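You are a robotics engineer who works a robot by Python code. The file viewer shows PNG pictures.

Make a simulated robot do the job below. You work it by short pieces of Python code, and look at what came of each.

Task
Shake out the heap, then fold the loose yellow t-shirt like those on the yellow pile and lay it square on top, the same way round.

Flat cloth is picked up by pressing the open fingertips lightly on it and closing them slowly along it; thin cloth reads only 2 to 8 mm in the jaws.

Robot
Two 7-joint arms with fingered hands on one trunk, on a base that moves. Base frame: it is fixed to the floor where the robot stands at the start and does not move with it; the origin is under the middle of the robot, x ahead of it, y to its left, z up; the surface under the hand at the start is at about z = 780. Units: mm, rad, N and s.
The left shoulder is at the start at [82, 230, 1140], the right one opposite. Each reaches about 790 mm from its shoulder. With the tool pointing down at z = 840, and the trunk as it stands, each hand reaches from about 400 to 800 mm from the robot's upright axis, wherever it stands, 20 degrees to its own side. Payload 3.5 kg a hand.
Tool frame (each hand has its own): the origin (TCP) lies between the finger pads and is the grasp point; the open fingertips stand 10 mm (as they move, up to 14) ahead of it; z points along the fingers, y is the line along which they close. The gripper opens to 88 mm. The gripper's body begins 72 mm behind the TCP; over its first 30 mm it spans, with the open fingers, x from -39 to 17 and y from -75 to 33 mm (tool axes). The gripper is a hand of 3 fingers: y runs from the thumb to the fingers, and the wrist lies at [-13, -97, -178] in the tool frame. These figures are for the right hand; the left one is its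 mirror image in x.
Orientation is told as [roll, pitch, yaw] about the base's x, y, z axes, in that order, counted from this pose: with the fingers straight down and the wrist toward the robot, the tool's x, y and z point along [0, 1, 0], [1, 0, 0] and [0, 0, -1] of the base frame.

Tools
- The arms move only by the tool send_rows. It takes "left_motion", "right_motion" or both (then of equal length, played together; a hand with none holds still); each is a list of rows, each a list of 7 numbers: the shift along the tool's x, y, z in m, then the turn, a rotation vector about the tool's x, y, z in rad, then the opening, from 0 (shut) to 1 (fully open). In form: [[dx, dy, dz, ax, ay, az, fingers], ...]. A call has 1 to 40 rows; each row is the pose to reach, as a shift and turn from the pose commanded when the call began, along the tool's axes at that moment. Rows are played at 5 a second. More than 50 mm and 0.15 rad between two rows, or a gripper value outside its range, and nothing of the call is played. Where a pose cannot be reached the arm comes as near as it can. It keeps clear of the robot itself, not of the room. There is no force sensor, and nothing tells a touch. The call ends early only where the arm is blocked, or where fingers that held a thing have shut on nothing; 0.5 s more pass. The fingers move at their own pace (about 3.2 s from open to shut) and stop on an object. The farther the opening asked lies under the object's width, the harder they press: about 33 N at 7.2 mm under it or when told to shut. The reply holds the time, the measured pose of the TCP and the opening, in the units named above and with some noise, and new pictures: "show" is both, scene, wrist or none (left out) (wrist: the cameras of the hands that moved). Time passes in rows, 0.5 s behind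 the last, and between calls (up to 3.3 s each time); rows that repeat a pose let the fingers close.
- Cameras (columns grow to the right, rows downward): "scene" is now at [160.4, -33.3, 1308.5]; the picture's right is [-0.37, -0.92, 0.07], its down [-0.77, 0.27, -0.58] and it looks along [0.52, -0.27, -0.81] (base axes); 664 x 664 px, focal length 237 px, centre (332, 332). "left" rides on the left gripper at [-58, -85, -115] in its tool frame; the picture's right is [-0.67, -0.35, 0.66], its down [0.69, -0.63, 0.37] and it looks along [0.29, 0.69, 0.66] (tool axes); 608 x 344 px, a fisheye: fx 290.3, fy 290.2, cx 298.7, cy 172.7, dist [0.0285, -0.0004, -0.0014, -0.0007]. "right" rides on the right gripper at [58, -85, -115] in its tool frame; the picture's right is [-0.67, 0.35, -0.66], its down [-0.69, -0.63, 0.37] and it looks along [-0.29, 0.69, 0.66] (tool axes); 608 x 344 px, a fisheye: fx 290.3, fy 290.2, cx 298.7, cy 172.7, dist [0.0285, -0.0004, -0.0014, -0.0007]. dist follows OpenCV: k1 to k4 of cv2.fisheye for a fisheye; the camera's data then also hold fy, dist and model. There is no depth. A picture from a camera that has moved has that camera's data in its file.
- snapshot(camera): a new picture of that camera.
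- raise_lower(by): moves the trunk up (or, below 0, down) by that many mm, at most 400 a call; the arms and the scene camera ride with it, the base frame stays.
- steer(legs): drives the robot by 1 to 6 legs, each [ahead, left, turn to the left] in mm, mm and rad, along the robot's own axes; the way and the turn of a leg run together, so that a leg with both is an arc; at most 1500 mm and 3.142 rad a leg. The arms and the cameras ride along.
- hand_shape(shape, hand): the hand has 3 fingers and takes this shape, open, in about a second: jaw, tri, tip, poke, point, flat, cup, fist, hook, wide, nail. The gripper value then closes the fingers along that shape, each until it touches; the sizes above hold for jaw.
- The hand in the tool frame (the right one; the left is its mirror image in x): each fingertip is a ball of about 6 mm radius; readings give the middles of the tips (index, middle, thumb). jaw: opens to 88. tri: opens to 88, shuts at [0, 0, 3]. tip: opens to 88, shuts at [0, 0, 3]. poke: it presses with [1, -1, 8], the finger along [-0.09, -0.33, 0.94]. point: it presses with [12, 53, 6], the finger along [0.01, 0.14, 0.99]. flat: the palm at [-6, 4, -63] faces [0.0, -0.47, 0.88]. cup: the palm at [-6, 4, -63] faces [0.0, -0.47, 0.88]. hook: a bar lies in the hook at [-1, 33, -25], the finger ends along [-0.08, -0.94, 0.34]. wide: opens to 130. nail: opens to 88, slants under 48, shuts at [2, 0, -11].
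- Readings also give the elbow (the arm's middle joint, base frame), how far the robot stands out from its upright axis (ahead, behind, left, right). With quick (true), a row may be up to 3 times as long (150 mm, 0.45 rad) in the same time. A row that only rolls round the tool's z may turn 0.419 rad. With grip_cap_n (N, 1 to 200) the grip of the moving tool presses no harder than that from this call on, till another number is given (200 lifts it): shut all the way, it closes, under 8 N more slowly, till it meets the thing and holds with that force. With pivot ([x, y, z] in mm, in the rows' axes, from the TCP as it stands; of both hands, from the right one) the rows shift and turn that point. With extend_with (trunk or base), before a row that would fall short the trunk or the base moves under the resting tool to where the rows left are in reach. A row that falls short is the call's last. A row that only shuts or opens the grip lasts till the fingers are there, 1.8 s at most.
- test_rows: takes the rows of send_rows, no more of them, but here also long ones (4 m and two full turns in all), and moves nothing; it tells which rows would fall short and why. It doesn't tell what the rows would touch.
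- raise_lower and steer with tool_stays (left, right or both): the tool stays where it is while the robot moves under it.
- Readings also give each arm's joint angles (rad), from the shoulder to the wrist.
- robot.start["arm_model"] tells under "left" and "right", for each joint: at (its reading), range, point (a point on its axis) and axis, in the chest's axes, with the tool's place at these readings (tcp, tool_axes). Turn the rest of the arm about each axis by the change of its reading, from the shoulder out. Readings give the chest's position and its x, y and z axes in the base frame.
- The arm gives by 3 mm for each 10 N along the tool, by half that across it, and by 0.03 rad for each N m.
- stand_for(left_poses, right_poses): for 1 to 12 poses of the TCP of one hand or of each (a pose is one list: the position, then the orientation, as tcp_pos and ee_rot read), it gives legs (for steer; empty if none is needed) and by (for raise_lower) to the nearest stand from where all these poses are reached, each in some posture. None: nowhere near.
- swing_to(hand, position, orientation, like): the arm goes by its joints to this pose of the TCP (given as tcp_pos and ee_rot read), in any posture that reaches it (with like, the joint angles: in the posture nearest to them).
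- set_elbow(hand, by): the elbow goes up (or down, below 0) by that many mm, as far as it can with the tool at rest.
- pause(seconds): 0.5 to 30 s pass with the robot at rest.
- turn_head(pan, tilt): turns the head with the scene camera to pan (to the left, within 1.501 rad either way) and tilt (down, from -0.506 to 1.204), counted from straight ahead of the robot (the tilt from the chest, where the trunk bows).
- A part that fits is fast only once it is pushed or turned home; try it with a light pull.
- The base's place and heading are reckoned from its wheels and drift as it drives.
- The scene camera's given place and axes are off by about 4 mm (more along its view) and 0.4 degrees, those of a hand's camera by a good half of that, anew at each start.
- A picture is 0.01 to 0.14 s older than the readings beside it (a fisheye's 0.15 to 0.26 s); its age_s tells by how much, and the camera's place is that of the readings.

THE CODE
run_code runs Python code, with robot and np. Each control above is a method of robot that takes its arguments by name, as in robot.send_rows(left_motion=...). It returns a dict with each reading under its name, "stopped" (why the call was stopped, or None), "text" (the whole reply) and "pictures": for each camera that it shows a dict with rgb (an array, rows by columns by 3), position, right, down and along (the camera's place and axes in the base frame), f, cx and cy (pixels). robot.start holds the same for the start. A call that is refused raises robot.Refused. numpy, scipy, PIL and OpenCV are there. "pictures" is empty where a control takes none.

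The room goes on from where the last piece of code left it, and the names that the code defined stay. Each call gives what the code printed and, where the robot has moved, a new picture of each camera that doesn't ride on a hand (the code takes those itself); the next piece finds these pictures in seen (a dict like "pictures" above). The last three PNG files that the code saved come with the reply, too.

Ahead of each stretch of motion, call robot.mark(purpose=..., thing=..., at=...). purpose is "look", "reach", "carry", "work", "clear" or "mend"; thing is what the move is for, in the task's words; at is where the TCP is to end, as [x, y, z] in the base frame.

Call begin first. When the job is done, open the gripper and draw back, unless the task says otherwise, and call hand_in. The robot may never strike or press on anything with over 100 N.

Request:
begin()

```text
The code runs in /workdir/runs/start0.
time_s: 0.0
left_tcp_pos: [440.7, -28.6, 1184.7]
left_ee_rot: [-0.002, 0.003, 0.003]
left_finger_gap: 87.7
left_shape: jaw
left_fingertips: [[-5.6, 49.2, 1.7], [9.1, 49.9, 2.3], [-0.1, -50.3, 0.9]]
left_joint angles: [2.402, 0.757, -1.37, 1.749, 2.26, -1.908, 2.14]
left_elbow: [308.0, 270.0, 1338.0]
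right_tcp_pos: [370.3, -338.0, 1059.9]
right_ee_rot: [0.0, 0.0, 0.002]
right_finger_gap: 87.6
right_shape: jaw
right_fingertips: [[5.0, 49.2, 2.3], [-9.2, 50.3, 2.4], [0.5, -49.7, 1.5]]
right_joint angles: [-0.112, 1.618, 0.819, 2.391, 2.059, -1.747, 1.375]
right_elbow: [80.0, -541.0, 1141.0]
trunk travel left (down, up): [-194.0, 260.0]
robot x, y, heading: [0.6, -1.5, -0.007]
stands out: [500.0, 230.0, 320.0, 610.0]
chest position: [26.8, -1.6, 1115.4]
chest axes: [[0.9835, 0.0003, -0.1811], [0.0, 1.0, 0.0015], [0.1811, -0.0014, 0.9835]]
head pan, tilt: [-0.391, 0.777]
at 0 s; pictures: scene
```

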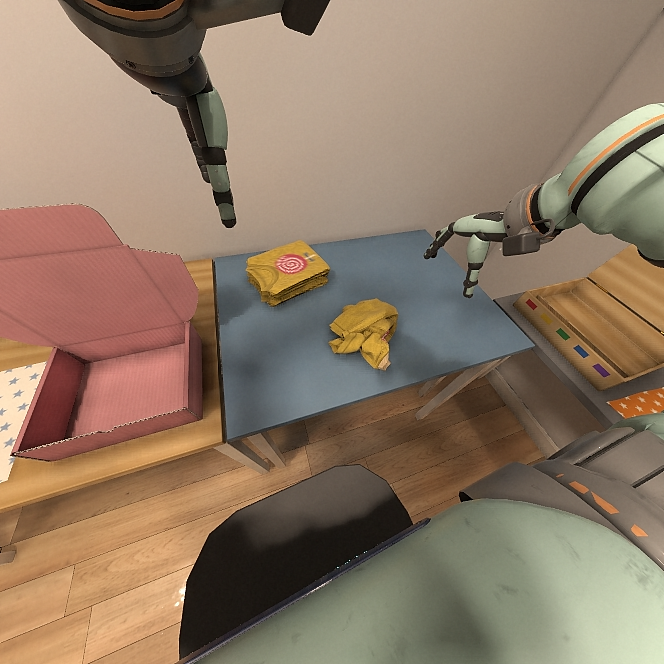

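```python
import numpy as np, cv2, json
from PIL import Image
print(robot.start.keys())
print(robot.start['arm_model'])
for k,v in robot.start['pictures'].items():
    print(k,{a:b for a,b in v.items() if a!='rgb'})
s=robot.snapshot(camera='scene'); print(s.keys()); 
p=s['pictures']['scene']
Image.fromarray(p['rgb']).crop((200,200,560,460)).resize((1440,1040),Image.LANCZOS).save('a.png')
l=robot.snapshot(camera='left')['pictures']['left']; r=robot.snapshot(camera='right')['pictures']['right']
Image.fromarray(np.vstack([l['rgb'],r['rgb']])).resize((1216,1376),Image.LANCZOS).save('b.png')
print({a:b for a,b in l.items() if a!='rgb'})
print({a:b for a,b in r.items() if a!='rgb'})
```

```text
dict_keys(['stopped', 'text', 'time_s', 'left_tcp_pos', 'left_ee_rot', 'left_finger_gap', 'left_shape', 'left_fingertips', 'left_joint angles', 'left_elbow', 'right_tcp_pos', 'right_ee_rot', 'right_finger_gap', 'right_shape', 'right_fingertips', 'right_joint angles', 'right_elbow', 'trunk travel left (down, up)', 'robot x, y, heading', 'stands out', 'chest position', 'chest axes', 'head pan, tilt', 'pictures', 'arm_model'])
{'left': {'at': [2.40227, 0.7573, -1.37043, 1.74934, 2.2609, -1.90834, 2.13977], 'range': [[-1.15192, 2.96706], [-0.40143, 2.56563], [-2.56563, 2.56563], [0.03491, 2.51327], [-2.86234, 2.86234], [-2.86234, 2.86234], [-3.00197, 3.00197]], 'point': [[37.0, 174.6, 0.6], [50.3, 231.8, 33.6], [104.8, 252.3, 102.7], [236.0, 272.0, 269.1], [257.0, 182.1, 295.1], [263.6, -12.1, 302.2], [304.1, -12.1, 265.0]], 'axis': [[0.0005, -0.9558, -0.2941], [-0.7407, -0.198, 0.6421], [-0.6026, -0.2268, -0.7651], [0.785, 0.0042, -0.6195], [-0.0343, 0.9987, -0.0368], [-0.863, 0.4638, -0.2005], [-0.7361, 0.0015, 0.6769]], 'slides': [False, False, False, False, False, False, False], 'tcp':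 [391.1, -25.2, 144.9], 'tool_axes': [[-0.0021, 1.0, -0.0045], [0.9836, 0.0029, 0.1805], [0.1805, -0.004, -0.9836]]}, 'right': {'at': [-0.11118, 1.61844, 0.81838, 2.3918, 2.05931, -1.74673, 1.37497], 'range': [[-1.15192, 2.96706], [-0.40143, 2.56563], [-2.56563, 2.56563], [0.03491, 2.51327], [-2.86234, 2.86234], [-2.86234, 2.86234], [-3.00197, 3.00197]], 'point': [[36.9, -171.4, 1.1], [34.7, -238.7, 1.3], [32.1, -328.9, 5.8], [48.0, -539.0, 35.4], [112.5, -490.9, 87.6], [216.6, -347.3, 167.2], [257.2, -347.3, 130.1]], 'axis': [[-0.001, -0.9549, 0.2969], [-0.9941, 0.0332, 0.1033], [-0.0281, -0.9983, 0.0505], [-0.654, 0.0565, 0.7543], [0.5358, 0.7386, 0.4092], [0.9421, -0.1672, 0.2907], [0.7387, -0.0013, -0.6741]], 'slides': [False, False, False, False, False, False, False], 'tcp': [344.6, -334.9, 10.2], 'tool_axes': [[-0.0006, 1.0, -0.0026], [0.9829, 0.0011, 0.1842], [0.1842, -0.0025, -0.9829]]}}
scene {'position': array([ 160.4,  -33.3, 1308.5]), 'right': array([-0.3741, -0.9249,  0.0676]), 'down': array([-0.7666,  0.2674, -0.5838]), 'along': array([ 0.5219, -0.2702, -0.8091]), 'f': 236.7, 'cx': 332.0, 'cy': 332.0, 'age_s': 0.042}
right {'position': array([ 285.5, -279.9, 1174.8]), 'right': array([ 0.3491, -0.6695,  0.6557]), 'down': array([-0.6284, -0.6863, -0.3662]), 'along': array([ 0.6951, -0.2842, -0.6604]), 'f': 290.3, 'cx': 298.7, 'cy': 172.7, 'fy': 290.2, 'dist': array([ 0.0285, -0.0004, -0.0014, -0.0007]), 'model': 'fisheye', 'age_s': 0.221}
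left {'position': array([ 355.,  -88., 1300.]), 'right': array([-0.3486, -0.6722, -0.6532]), 'down': array([-0.6328,  0.6829, -0.365 ]), 'along': array([ 0.6914,  0.2861, -0.6635]), 'f': 290.3, 'cx': 298.7, 'cy': 172.7, 'fy': 290.2, 'dist': array([ 0.0285, -0.0004, -0.0014, -0.0007]), 'model': 'fisheye', 'age_s': 0.213}
dict_keys(['stopped', 'text', 'taken', 'pictures'])
{'position': array([ 355.,  -88., 1300.]), 'right': array([-0.3486, -0.6722, -0.6532]), 'down': array([-0.6328,  0.6829, -0.365 ]), 'along': array([ 0.6914,  0.2861, -0.6635]), 'f': 290.3, 'cx': 298.7, 'cy': 172.7, 'fy': 290.2, 'dist': array([ 0.0285, -0.0004, -0.0014, -0.0007]), 'model': 'fisheye', 'age_s': 0.213}
{'position': array([ 285.5, -279.9, 1174.8]), 'right': array([ 0.3491, -0.6695,  0.6557]), 'down': array([-0.6284, -0.6863, -0.3662]), 'along': array([ 0.6951, -0.2842, -0.6604]), 'f': 290.3, 'cx': 298.7, 'cy': 172.7, 'fy': 290.2, 'dist': array([ 0.0285, -0.0004, -0.0014, -0.0007]), 'model': 'fisheye', 'age_s': 0.221}
at 0 s; pictures: a.png, b.png
```

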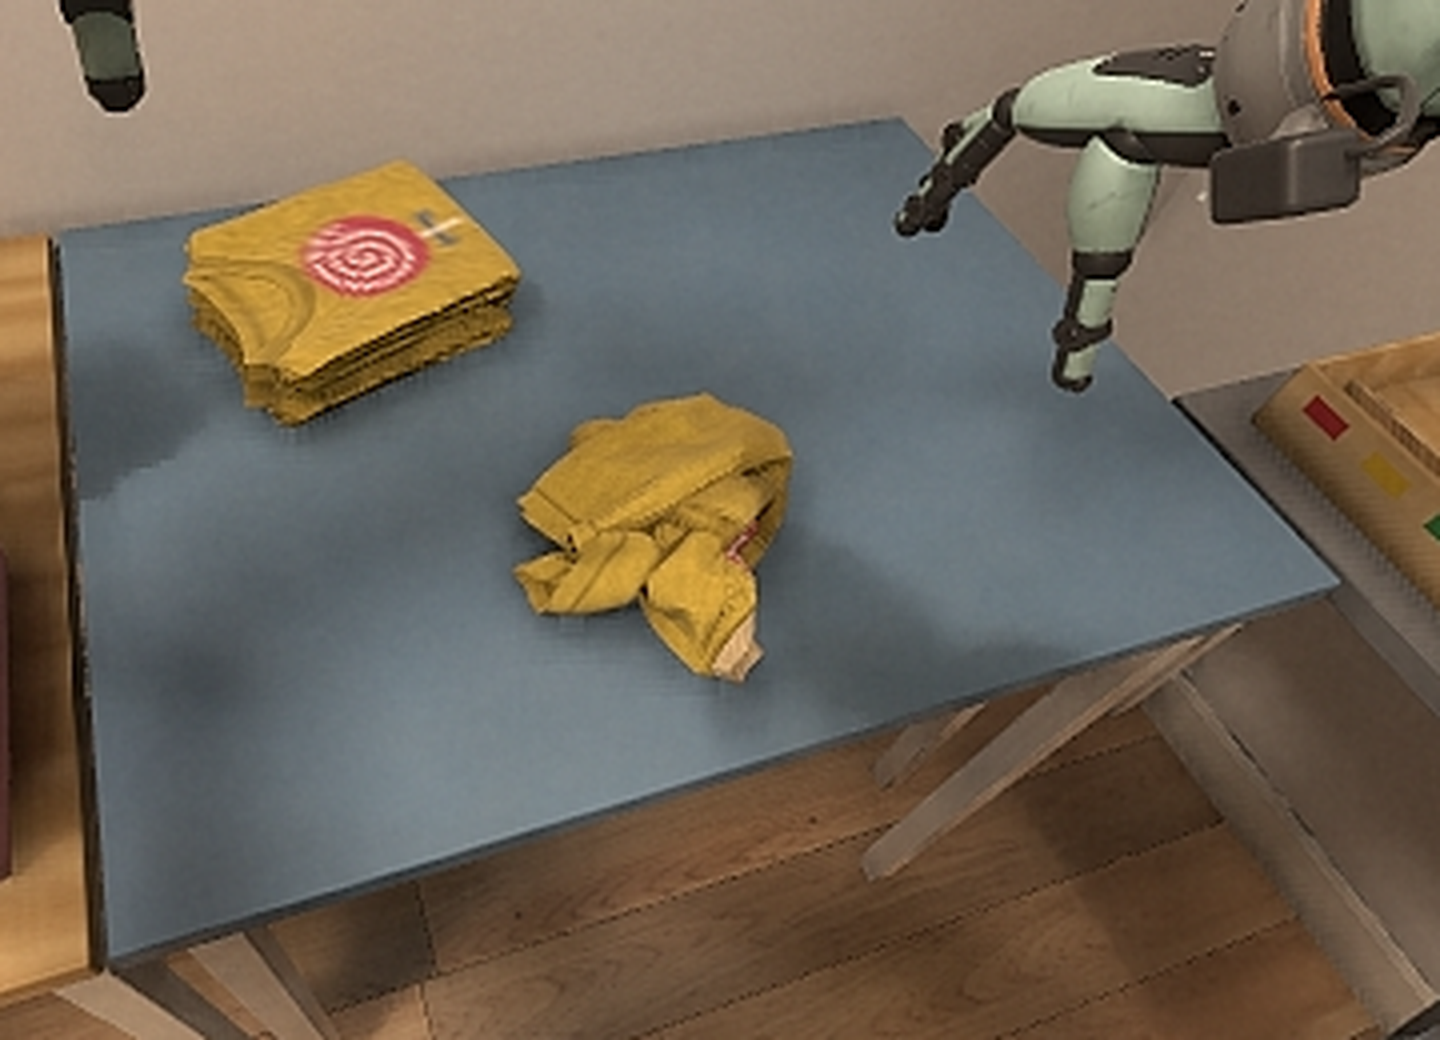

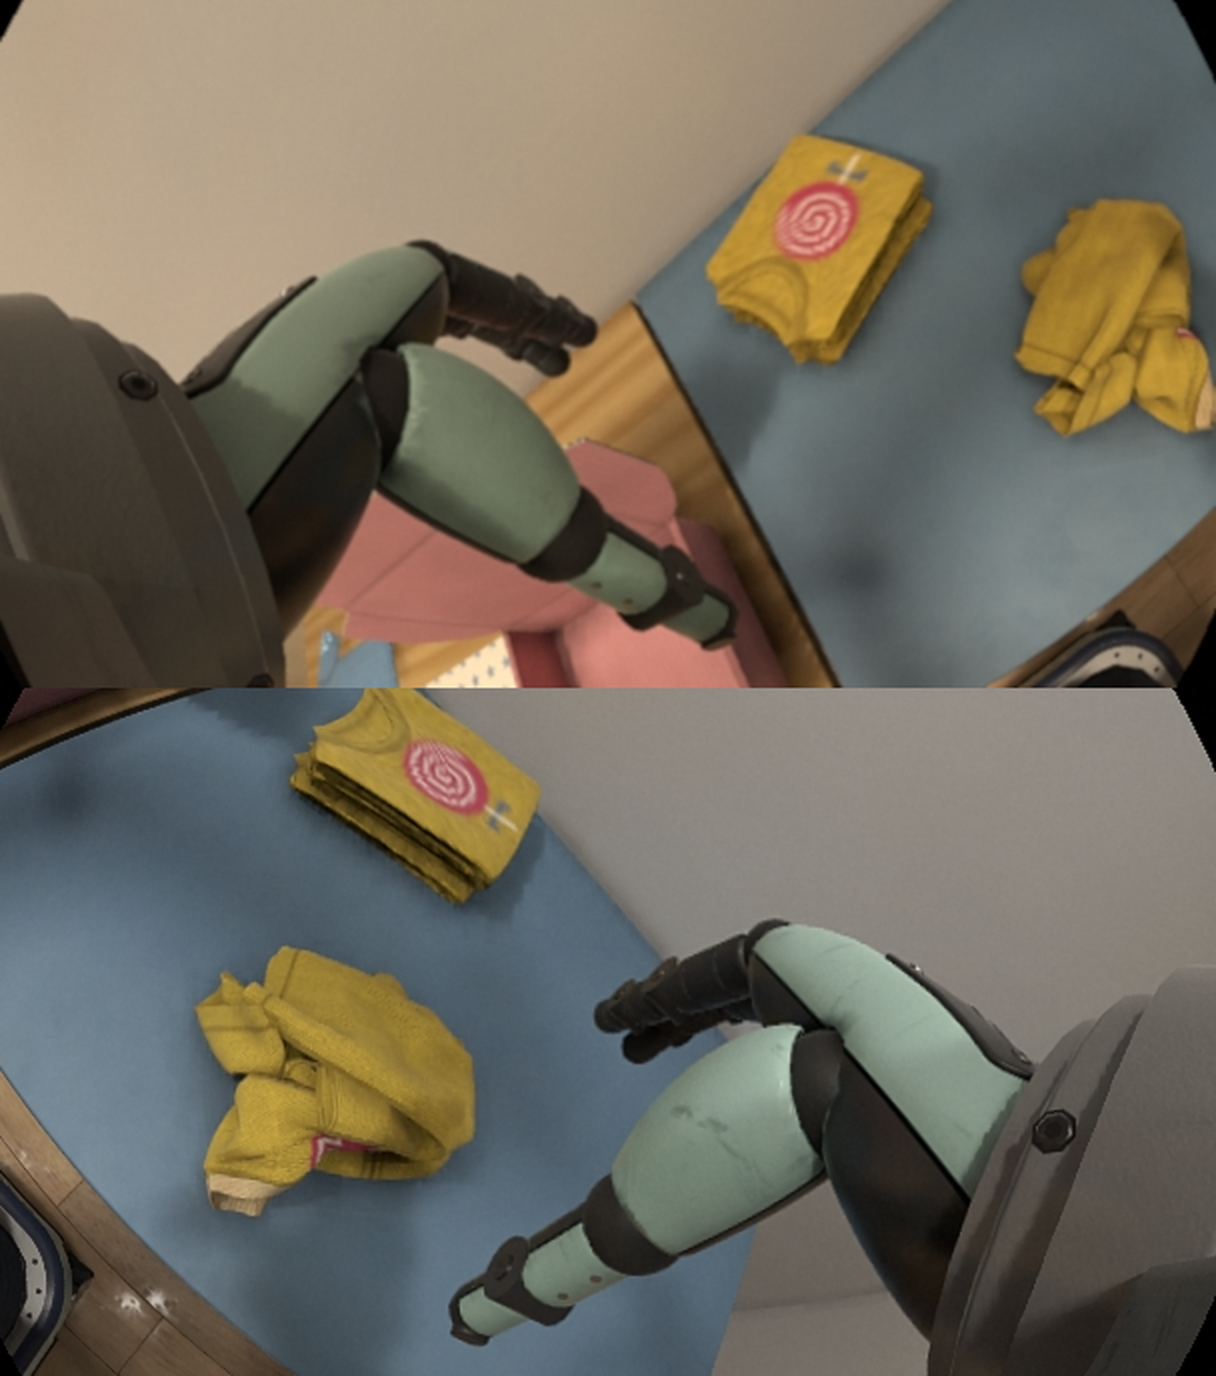

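```python
from scipy.spatial.transform import Rotation as Rot
def proj(p,P):
    P=np.asarray(P,float); d=P-p['position']
    x=d@p['right']; y=d@p['down']; z=d@p['along']
    if p.get('model')=='fisheye':
        r=np.hypot(x,y); th=np.arctan2(r,z); k=p['dist']
        td=th*(1+k[0]*th**2+k[1]*th**4+k[2]*th**6+k[3]*th**8)
        s=td/np.maximum(r,1e-9)
        return np.stack([p['cx']+p['f']*x*s,p['cy']+p['fy']*y*s],-1)
    z=np.maximum(z,1e-3)
    return np.stack([p['cx']+p['f']*x/z,p['cy']+p['f']*y/z],-1)
def ray(p,u,v):
    if p.get('model')=='fisheye':
        a=(u-p['cx'])/p['f']; b=(v-p['cy'])/p['fy']; td=np.hypot(a,b); k=p['dist']; th=td
        for _ in range(20): th=td/(1+k[0]*th**2+k[1]*th**4+k[2]*th**6+k[3]*th**8)
        s=np.sin(th)/max(td,1e-9); d=a*s*p['right']+b*s*p['down']+np.cos(th)*p['along']
    else:
        d=(u-p['cx'])/p['f']*p['right']+(v-p['cy'])/p['f']*p['down']+p['along']
    return d/np.linalg.norm(d)
def onz(p,u,v,z):
    d=ray(p,u,v); return p['position']+d*(z-p['position'][2])/d[2]
def tri(obs):
    A=np.zeros((3,3)); b=np.zeros(3)
    for p,u,v in obs:
        d=ray(p,u,v); M=np.eye(3)-np.outer(d,d); A+=M; b+=M@p['position']
    X=np.linalg.solve(A,b)
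    return X,[np.round(proj(p,X)-[u,v],1) for p,u,v in obs]
def ortho(p,z,xr=(250,850),yr=(-700,200),s=1.5,grid=50):
    xs=xr[1]-np.arange(int((xr[1]-xr[0])*s))/s; ys=yr[1]-np.arange(int((yr[1]-yr[0])*s))/s
    X,Y=np.meshgrid(xs,ys,indexing='ij')
    uv=proj(p,np.stack([X,Y,np.full_like(X,z)],-1)).astype(np.float32)
    im=cv2.remap(np.ascontiguousarray(p['rgb']),uv[...,0],uv[...,1],cv2.INTER_CUBIC)
    if grid:
        ov=im.copy()
        for x in range(int(np.ceil(xr[0]/grid)*grid),xr[1]+1,grid):
            r=int((xr[1]-x)*s); cv2.line(ov,(0,r),(im.shape[1],r),(255,255,255),1)
        for y in range(int(np.ceil(yr[0]/grid)*grid),yr[1]+1,grid):
            c=int((yr[1]-y)*s); cv2.line(ov,(c,0),(c,im.shape[0]),(255,255,255),1)
        im=cv2.addWeighted(im,0.75,ov,0.25,0)
        for x in range(int(np.ceil(xr[0]/grid)*grid),xr[1]+1,grid):
            cv2.putText(im,str(x),(2,int((xr[1]-x)*s)-2),0,0.45,(255,255,255),1)
        for y in range(int(np.ceil(yr[0]/grid)*grid),yr[1]+1,grid):
            cv2.putText(im,str(y),(int((yr[1]-y)*s)+2,12),0,0.45,(255,255,255),1)
    return im
def snap(cam,n=1):
    ps=[robot.snapshot(camera=cam)['pictures'][cam] for _ in range(n)]
    p=dict(ps[-1]); p['rgb']=np.mean([q['rgb'].astype(float) for q in ps],0).round().astype(np.uint8); return p
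def save(im,name): Image.fromarray(im).save(name)
def crop(p,box,k): return np.array(Image.fromarray(p['rgb']).crop(box).resize((int((box[2]-box[0])*k),int((box[3]-box[1])*k)),Image.LANCZOS))
S0=snap('scene',6); L0=snap('left',6); R0=snap('right',6)
save(ortho(S0,780),'a.png')
save(crop(R0,(80,110,260,280),7),'b.png')
save(crop(L0,(335,50,608,230),5),'c.png')
```

```text
at 0 s; pictures: a.png, b.png, c.png
```

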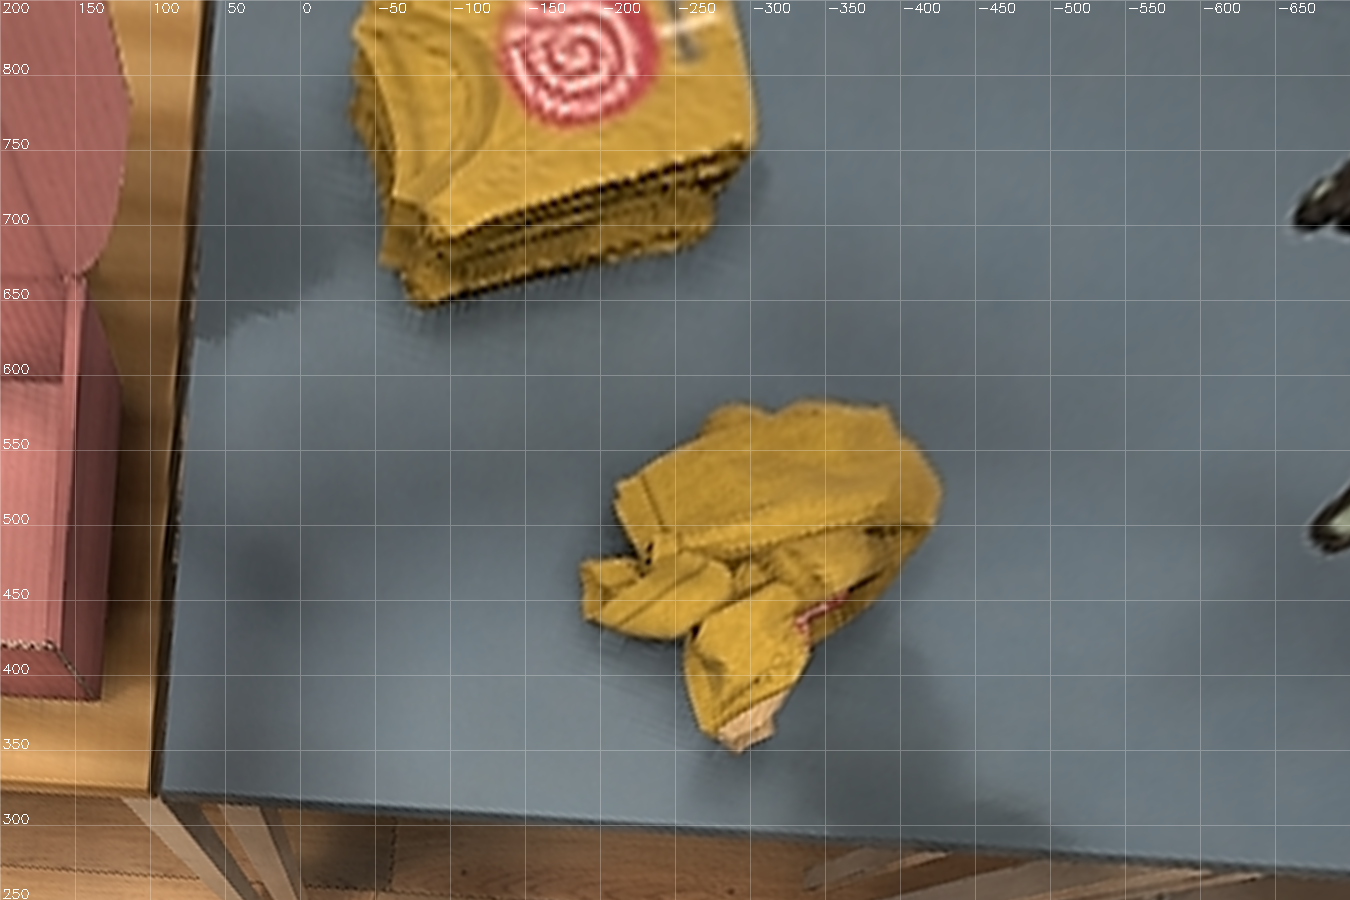

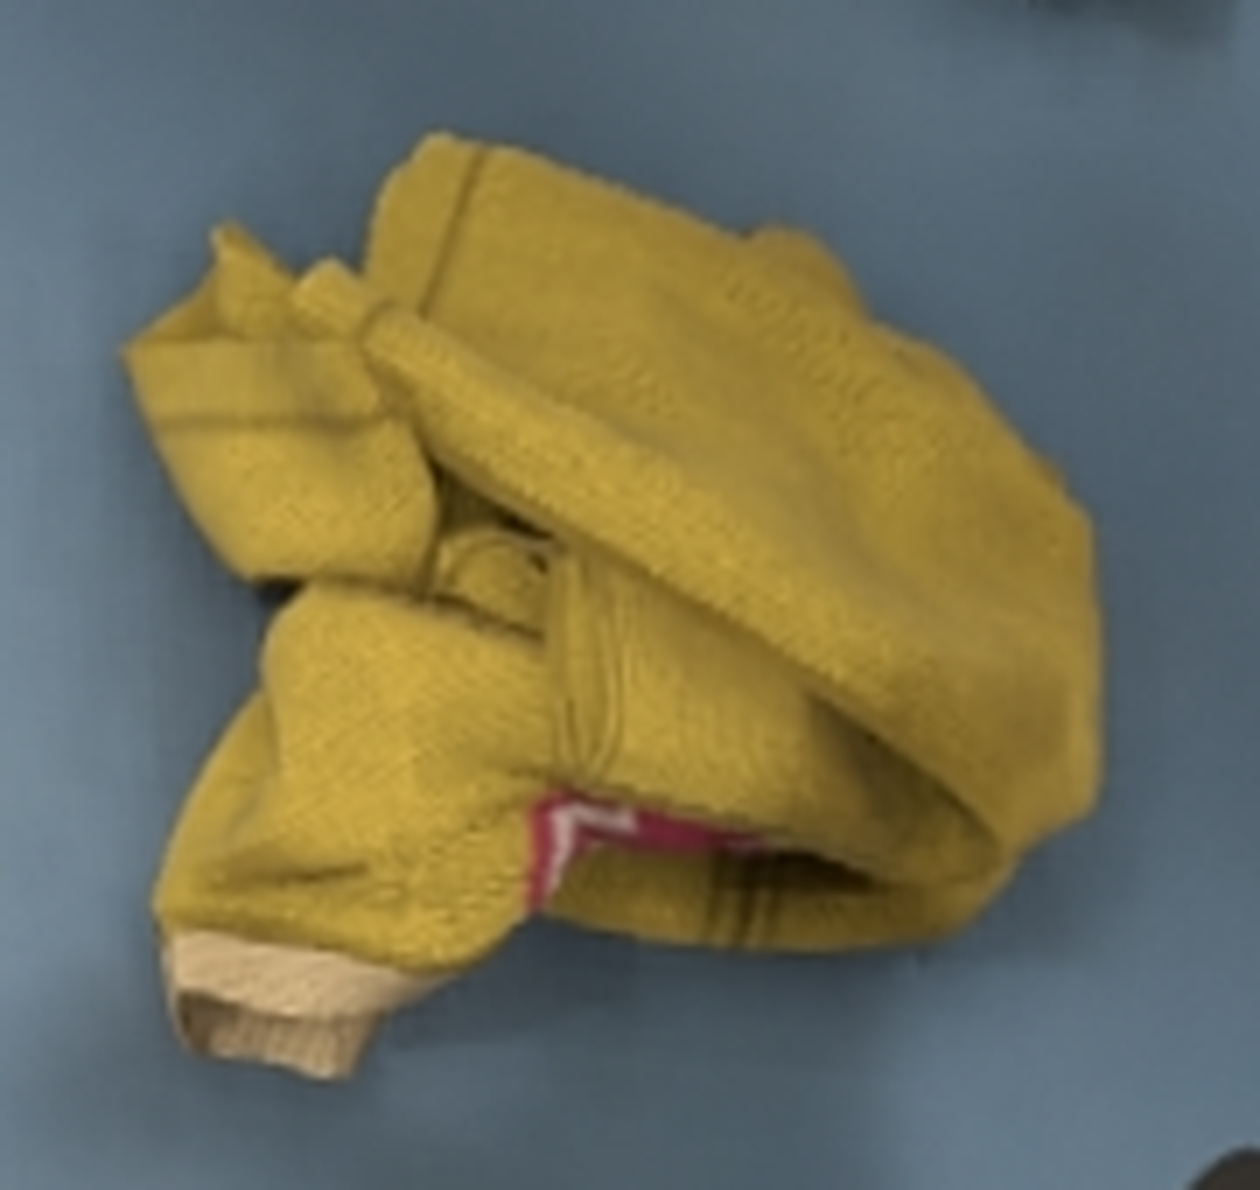

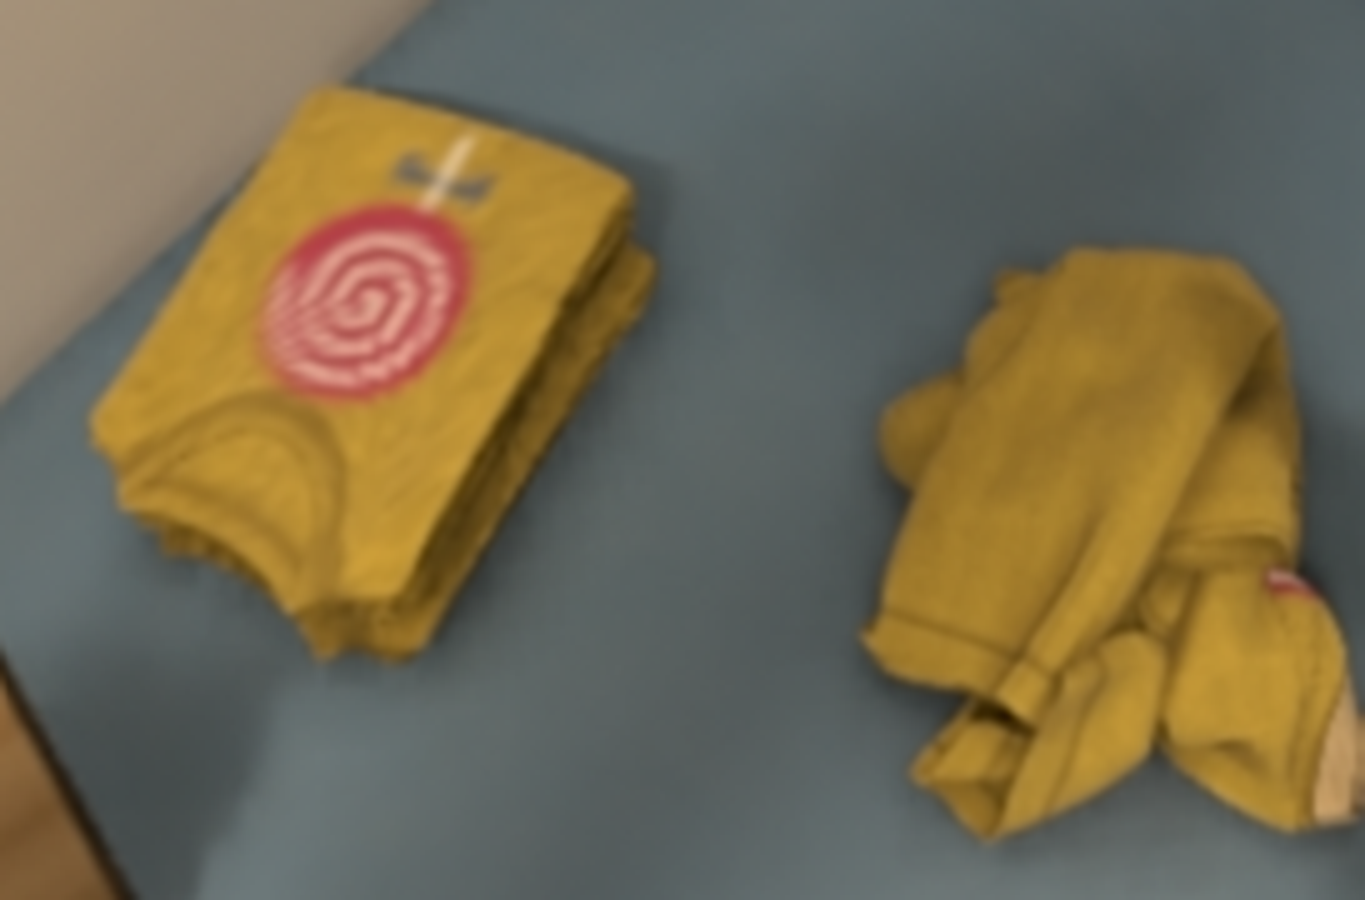

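```python
save(crop(S0,(235,230,345,315),12),'a.png')
save(crop(R0,(135,0,285,120),9),'b.png')
save(crop(S0,(320,285,410,380),12),'c.png')
```

```text
at 0 s; pictures: a.png, b.png, c.png
```

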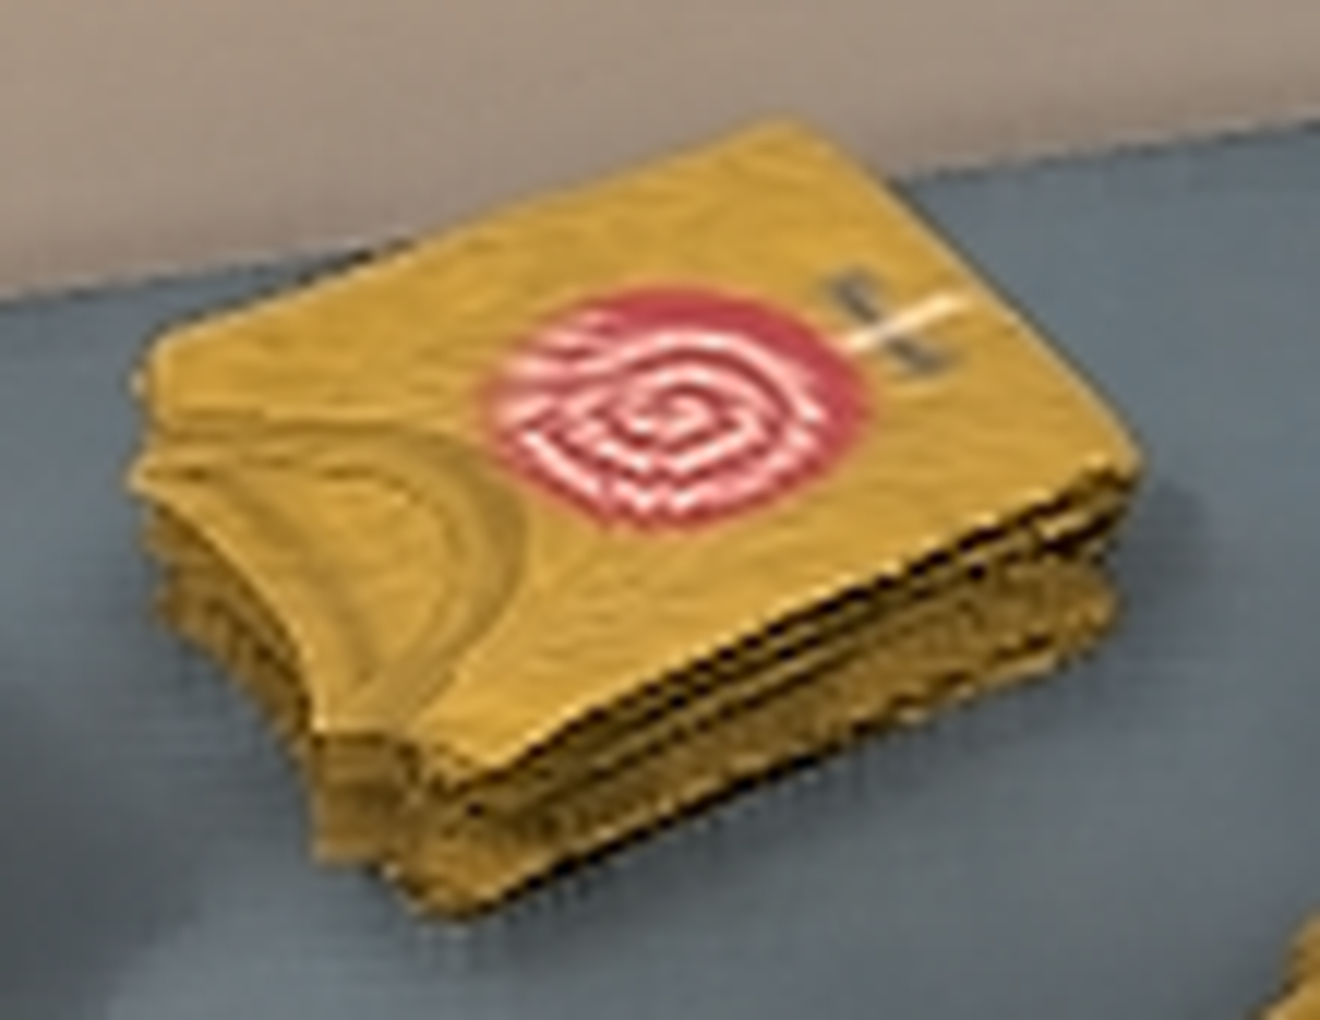

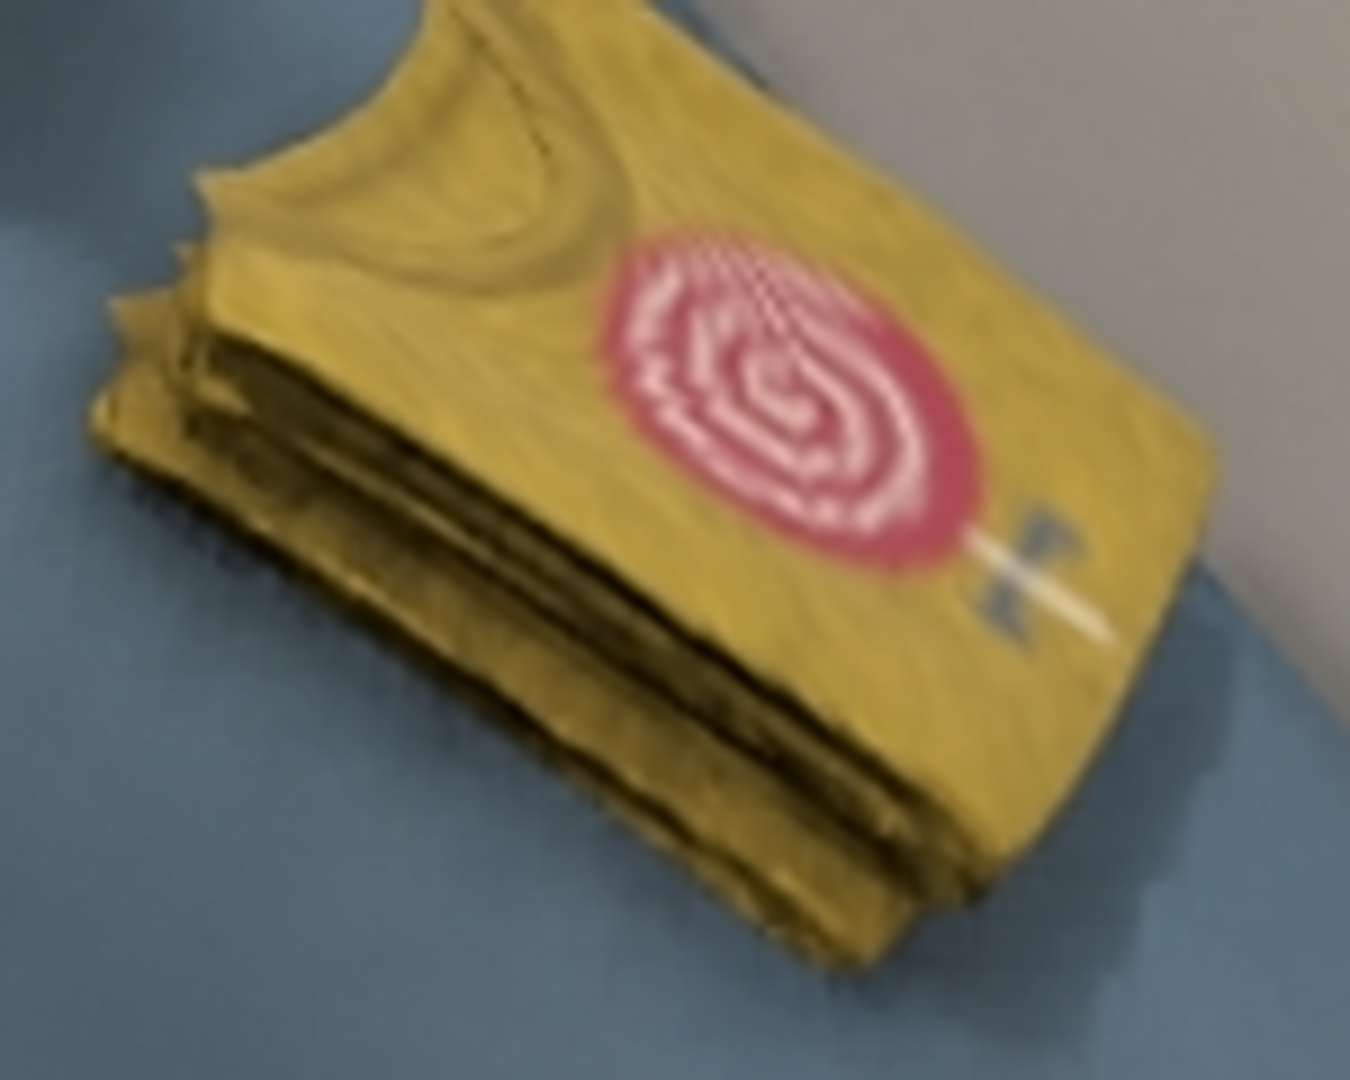

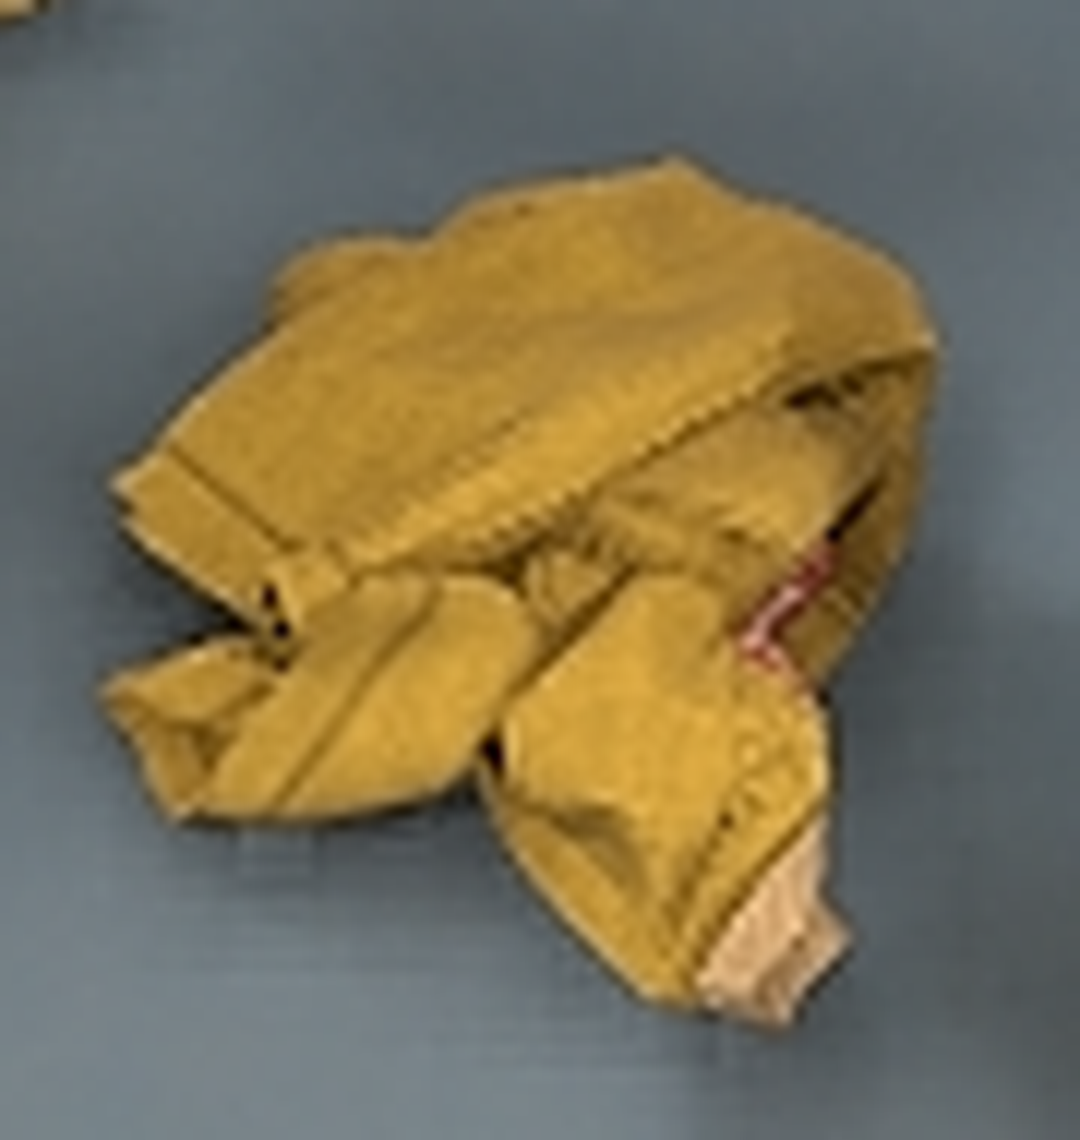

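```python
def cp(p,box,k,u,v): return (p,box[0]+u/k-0.5,box[1]+v/k-0.5)
sp=lambda u,v:cp(S0,(235,230),12,u,v); rp=lambda u,v:cp(R0,(135,0),9,u,v); lp=lambda u,v:cp(L0,(335,50),5,u,v)
sh=lambda u,v:cp(S0,(320,285),12,u,v); rh=lambda u,v:cp(R0,(80,110),7,u,v)
np.set_printoptions(precision=1,suppress=True)
for n,o in dict(stick=[sp(965,298),rp(1112,640),lp(468,137)],
  farR=[sp(790,118),rp(1222,450),lp(322,88)],
  nearR=[sp(1140,462),rp(1000,865),lp(635,185)],
  nearL=[sp(480,775),rp(212,318),lp(398,592)],
  neckN=[sp(318,730),rp(195,178),lp(298,610)],
  neckF=[sp(130,480),lp(120,500)],
  farL=[sp(150,350),lp(92,420)],
  botNL=[sp(450,918),rp(92,425),lp(412,660)],
  botNR=[sp(1112,625),rp(865,970),lp(655,270)],
  h1=[sh(175,442),rh(487,150),lp(880,608)],
  h2=[sh(182,820),rh(123,352),lp(990,840)],
  h3=[sh(103,692),rh(225,222),lp(912,772)],
  h4=[sh(697,990),rh(168,935),lp(1318,820)],
  h5=[sh(848,938),rh(350,1078)],
  h6=[sh(745,640),rh(540,797),lp(1268,572)],
  h7=[sh(275,570),rh(325,260),lp(1000,700)],
  h8=[sh(678,158),rh(1088,515),lp(1075,250)],
  tablecorner=[(S0,200+55/4-.5,200+232/4-.5),(L0,637/2-.5,303/2-.5)],
  ).items(): print(n,*tri(o))
for u,v in [(55,232),(900,118),(1340,582),(108,960)]: print(onz(S0,200+u/4-.5,200+v/4-.5,780))
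save(ortho(S0,780,(200,1000),(-950,350),1.0),'a.png')
```

```text
stick [ 751.7 -245.7  847.1] [array([-0.8,  0.6]), array([ 1.4, -0.6]), array([1.2, 0. ])]
farR [ 829.6 -225.7  852.7] [array([-0.,  1.]), array([ 1.1, -0.7]), array([ 0.1, -0. ])]
nearR [ 675.9 -266.2  846.9] [array([-0.4,  0.9]), array([ 2.1, -1.1]), array([0.8, 0.5])]
nearL [626.9 -89.9 843.3] [array([0.2, 0.2]), array([ 1.2, -0.4]), array([-0.1,  1.1])]
neckN [650.8 -58.8 843.3] [array([0.2, 0.5]), array([ 1.5, -0.7]), array([0.1, 0.9])]
neckF [755.5 -34.4 839.1] [array([-0.1, -0. ]), array([ 0.2, -0. ])]
farL [792.7 -48.1 846.8] [array([0., 0.]), array([-0.,  0.])]
botNL [625.3 -76.8 802.1] [array([0.1, 0.2]), array([ 1.1, -0.4]), array([0. , 0.9])]
botNR [ 676.  -260.8  797.5] [array([-0.6,  0.2]), array([ 0.5, -0.2]), array([ 0.8, -0.2])]
h1 [ 501.7 -208.3  826.5] [array([-1.5,  0.2]), array([ 1.7, -0.5]), array([2.3, 0.2])]
h2 [ 428.6 -184.6  797.4] [array([-0.7,  0. ]), array([ 1.1, -0.2]), array([1.1, 0.5])]
h3 [ 461.8 -179.7  801.4] [array([-0.6, -0.1]), array([ 1.6, -0.2]), array([1.1, 1.2])]
h4 [ 353.3 -265.3  804.6] [array([-0.7, -0.1]), array([0.8, 0. ]), array([0.9, 0.4])]
h5 [ 355.3 -304.8  798.8] [array([-0.2, -0.2]), array([-0.2,  0.6])]
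h6 [ 411.6 -300.4  832.1] [array([-1. , -0.2]), array([ 2.7, -0.3]), array([1.6, 1.9])]
h7 [ 448.7 -208.   847.9] [array([-1. ,  0.5]), array([ 1.1, -0.8]), array([ 1.7, -0.4])]
h8 [ 529.8 -346.2  841.1] [array([-0.8,  0.4]), array([ 1.5, -0.4]), array([1.1, 0.2])]
tablecorner [854.9  45.7 826.2] [array([0.5, 0.2]), array([-0.5,  0.1])]
[922.7  54.6 780. ]
[ 869.5 -781.1  780. ]
[ 268.2 -739.5  780. ]
[323.3  92.8 780. ]
at 0 s; pictures: a.png
```

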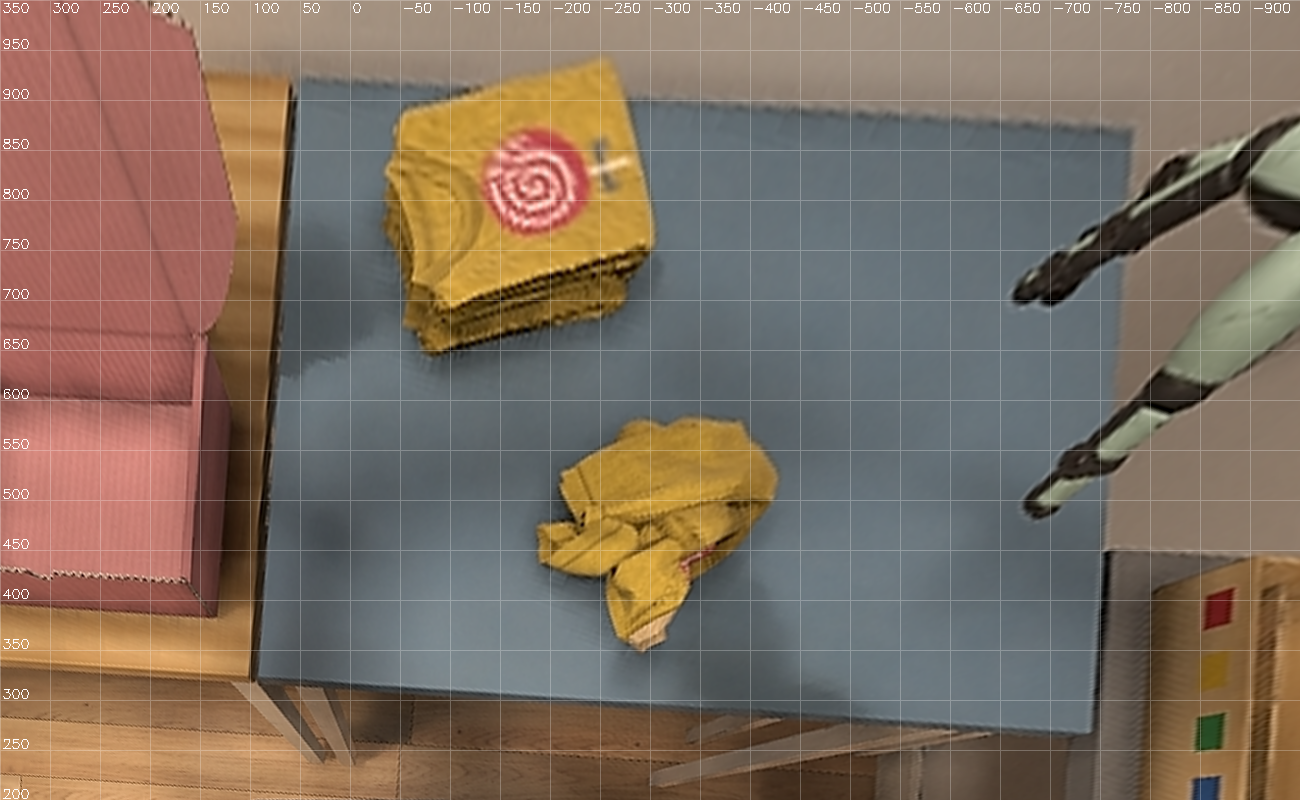

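```python
ims=[ortho(p,785,(250,950),(-450,150),0.9) for p in (S0,L0,R0)]
save(np.hstack(ims),'a.png')
def edgepts(p,z,kind):
    s=1.0
    im=ortho(p,z,(250,950),(-450,150),s,grid=0).astype(float)
    b=im[...,2]-im[...,0]
    out=[]
    if kind=='near':
        for y in range(-300,80,20):
            c=int(150-y); col=b[600:690,c-2:c+3].mean(1); g=np.diff(cv2.GaussianBlur(col[:,None],(1,7),1.5)[:,0]); i=np.argmin(g); out.append((y,950-(600+i+.5),round(g[i],1)))
    else:
        for x in range(400,880,40):
            r=int(950-x); row=b[r-2:r+3,30:130].mean(0); g=np.diff(cv2.GaussianBlur(row[:,None],(1,7),1.5)[:,0]); i=np.argmax(g); out.append((x,150-(30+i+.5),round(g[i],1)))
    return np.array(out)
for kind in('near','left'):
    print(kind); print(np.hstack([edgepts(p,785,kind) for p in (S0,L0,R0)]))
```

```text
near
[[-300.   288.5   -6.5 -300.   349.5    0.  -300.   293.5  -11.9]
 [-280.   290.5   -7.4 -280.   337.5   -0.7 -280.   295.5  -11.8]
 [-260.   291.5   -8.3 -260.   320.5   -1.7 -260.   296.5  -12.6]
 [-240.   293.5   -8.1 -240.   301.5   -4.5 -240.   297.5  -14. ]
 [-220.   295.5   -7.5 -220.   301.5   -9.5 -220.   298.5  -15.1]
 [-200.   295.5   -7.9 -200.   302.5   -9.  -200.   300.5  -17.4]
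 [-180.   297.5   -7.7 -180.   304.5   -8.9 -180.   301.5  -19.1]
 [-160.   298.5   -6.9 -160.   305.5   -9.3 -160.   302.5  -18.9]
 [-140.   299.5   -6.  -140.   306.5   -9.3 -140.   303.5  -18.7]
 [-120.   301.5   -5.5 -120.   308.5   -8.1 -120.   306.5   -8. ]
 [-100.   302.5   -5.3 -100.   309.5   -7.3 -100.   321.5   -6.4]
 [ -80.   303.5   -5.3  -80.   310.5   -7.   -80.   336.5   -6.8]
 [ -60.   305.5   -5.4  -60.   312.5   -8.3  -60.   348.5   -3.1]
 [ -40.   306.5   -5.4  -40.   314.5   -9.8  -40.   349.5    0. ]
 [ -20.   307.5   -6.5  -20.   315.5  -13.3  -20.   349.5    0. ]
 [   0.   309.5   -7.1    0.   325.5   -1.4    0.   349.5    0. ]
 [  20.   310.5   -4.4   20.   338.5   -0.9   20.   349.5    0. ]
 [  40.   311.5   -5.4   40.   349.5    0.    40.   349.5    0. ]
 [  60.   313.5   -6.4   60.   349.5    0.    60.   349.5    0. ]]
left
[[400.   94.5   6.6 400.   94.5   5.7 400.   25.5   2.7]
 [440.   82.5   5.9 440.   91.5   4.5 440.   86.5   6.1]
 [480.   90.5   7.4 480.   89.5   4.7 480.   84.5   4.7]
 [520.   86.5   5.2 520.   86.5   4.8 520.   81.5   5.2]
 [560.   83.5   6.7 560.   84.5   5.3 560.   85.5   5.6]
 [600.   81.5   8.3 600.   80.5   6.5 600.   82.5   6.2]
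 [640.   79.5   5.6 640.   79.5   4.7 640.   72.5   4.3]
 [680.   75.5   6.  680.   75.5   5.6 680.   58.5   4.6]
 [720.   73.5   6.2 720.   72.5   5.9 720.   42.5   4.5]
 [760.   70.5   7.3 760.   70.5   6.6 760.   26.5   5.9]
 [800.   67.5   9.2 800.   67.5   8.8 800.  119.5   0. ]
 [840.   64.5   9.5 840.   64.5   8.4 840.  119.5   0. ]]
at 0 s; pictures: a.png
```

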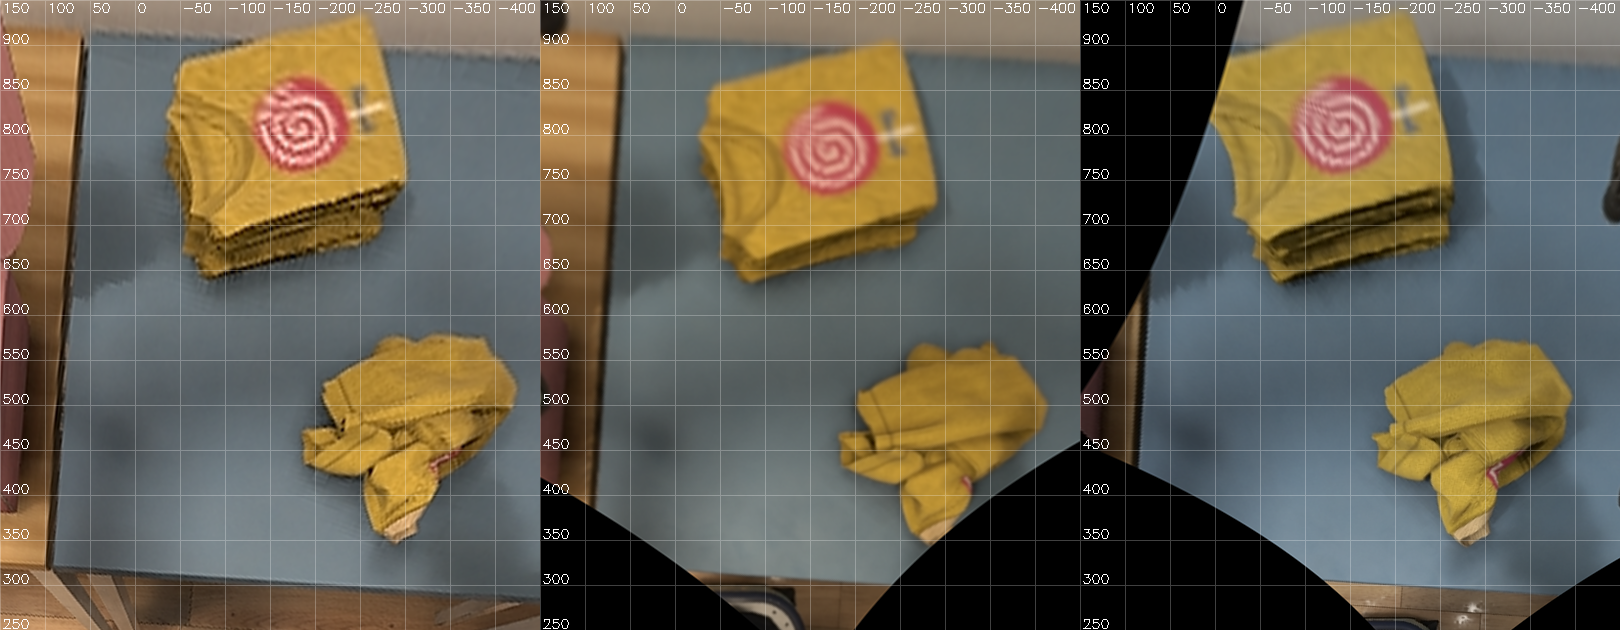

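```python
for z in (0,200,300,400):
    print(z,[onz(S0,u,v,z) for u,v in [(350,465),(385,480),(412,525),(235,512),(210,535),(185,590)]])
print('legs',[onz(S0,u,v,0) for u,v in [(420,417),(422,393),(268,472),(285,465)]])
for z in (500,600,700,780):
    print(z,[onz(S0,u,v,z) for u,v in [(494,300),(610,425),(513,303),(600,390),(630,245),(664,265)]])
save(crop(S0,(400,200,664,520),4),'a.png')
save(ortho(S0,0,(-100,900),(-1400,400),0.7,100),'b.png')
save(np.hstack([ortho(p,200,(0,700),(-600,400),0.55,100) for p in (S0,L0,R0)]),'c.png')
```

```text
0 [array([ 232.9, -253.3,    0. ]), array([ 113.9, -383.4,    0. ]), array([ -77.6, -411.4,    0. ]), array([254.6, 285.6,   0. ]), array([216.1, 390.8,   0. ]), array([ 88.8, 490.7,  -0. ])]
200 [array([ 221.8, -219.6,  200. ]), array([ 121. , -329.9,  200. ]), array([ -41.2, -353.6,  200. ]), array([240.2, 236.9, 200. ]), array([207.6, 326. , 200. ]), array([ 99.8, 410.6, 200. ])]
300 [array([ 216.3, -202.8,  300. ]), array([ 124.6, -303.1,  300. ]), array([ -23. , -324.7,  300. ]), array([233. , 212.5, 300. ]), array([203.3, 293.6, 300. ]), array([105.2, 370.6, 300. ])]
400 [array([ 210.7, -186. ,  400. ]), array([ 128.1, -276.4,  400. ]), array([  -4.9, -295.8,  400. ]), array([225.8, 188.1, 400. ]), array([199.1, 261.2, 400. ]), array([110.7, 330.5, 400. ])]
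legs [array([ 302. , -715.5,    0. ]), array([ 415.6, -808.1,    0. ]), array([349.7, 120.7,   0. ]), array([348.5,  39.1,   0. ])]
500 [array([  597.2, -1143.8,   500. ]), array([  -23.9, -1088.2,   500. ]), array([  549.1, -1224.1,   500. ]), array([   77.7, -1189.2,   500. ]), array([  688.4, -2466.2,   500. ]), array([  475.8, -2453. ,   500. ])]
600 [array([  543.2, -1006.4,   600. ]), array([  -1.1, -957.8,  600. ]), array([  501. , -1076.8,   600. ]), array([   88. , -1046.3,   600. ]), array([  623.1, -2165.3,   600. ]), array([  436.8, -2153.7,   600. ])]
700 [array([ 489.2, -869.1,  700. ]), array([  21.7, -827.3,  700. ]), array([ 453. , -929.5,  700. ]), array([  98.2, -903.3,  700. ]), array([  557.8, -1864.4,   700. ]), array([  397.8, -1854.4,   700. ])]
780 [array([ 445.9, -759.2,  780. ]), array([  39.9, -722.9,  780. ]), array([ 414.5, -811.7,  780. ]), array([ 106.4, -788.9,  780. ]), array([  505.5, -1623.6,   780. ]), array([  366.6, -1615. ,   780. ])]
at 0 s; pictures: a.png, b.png, c.png
```

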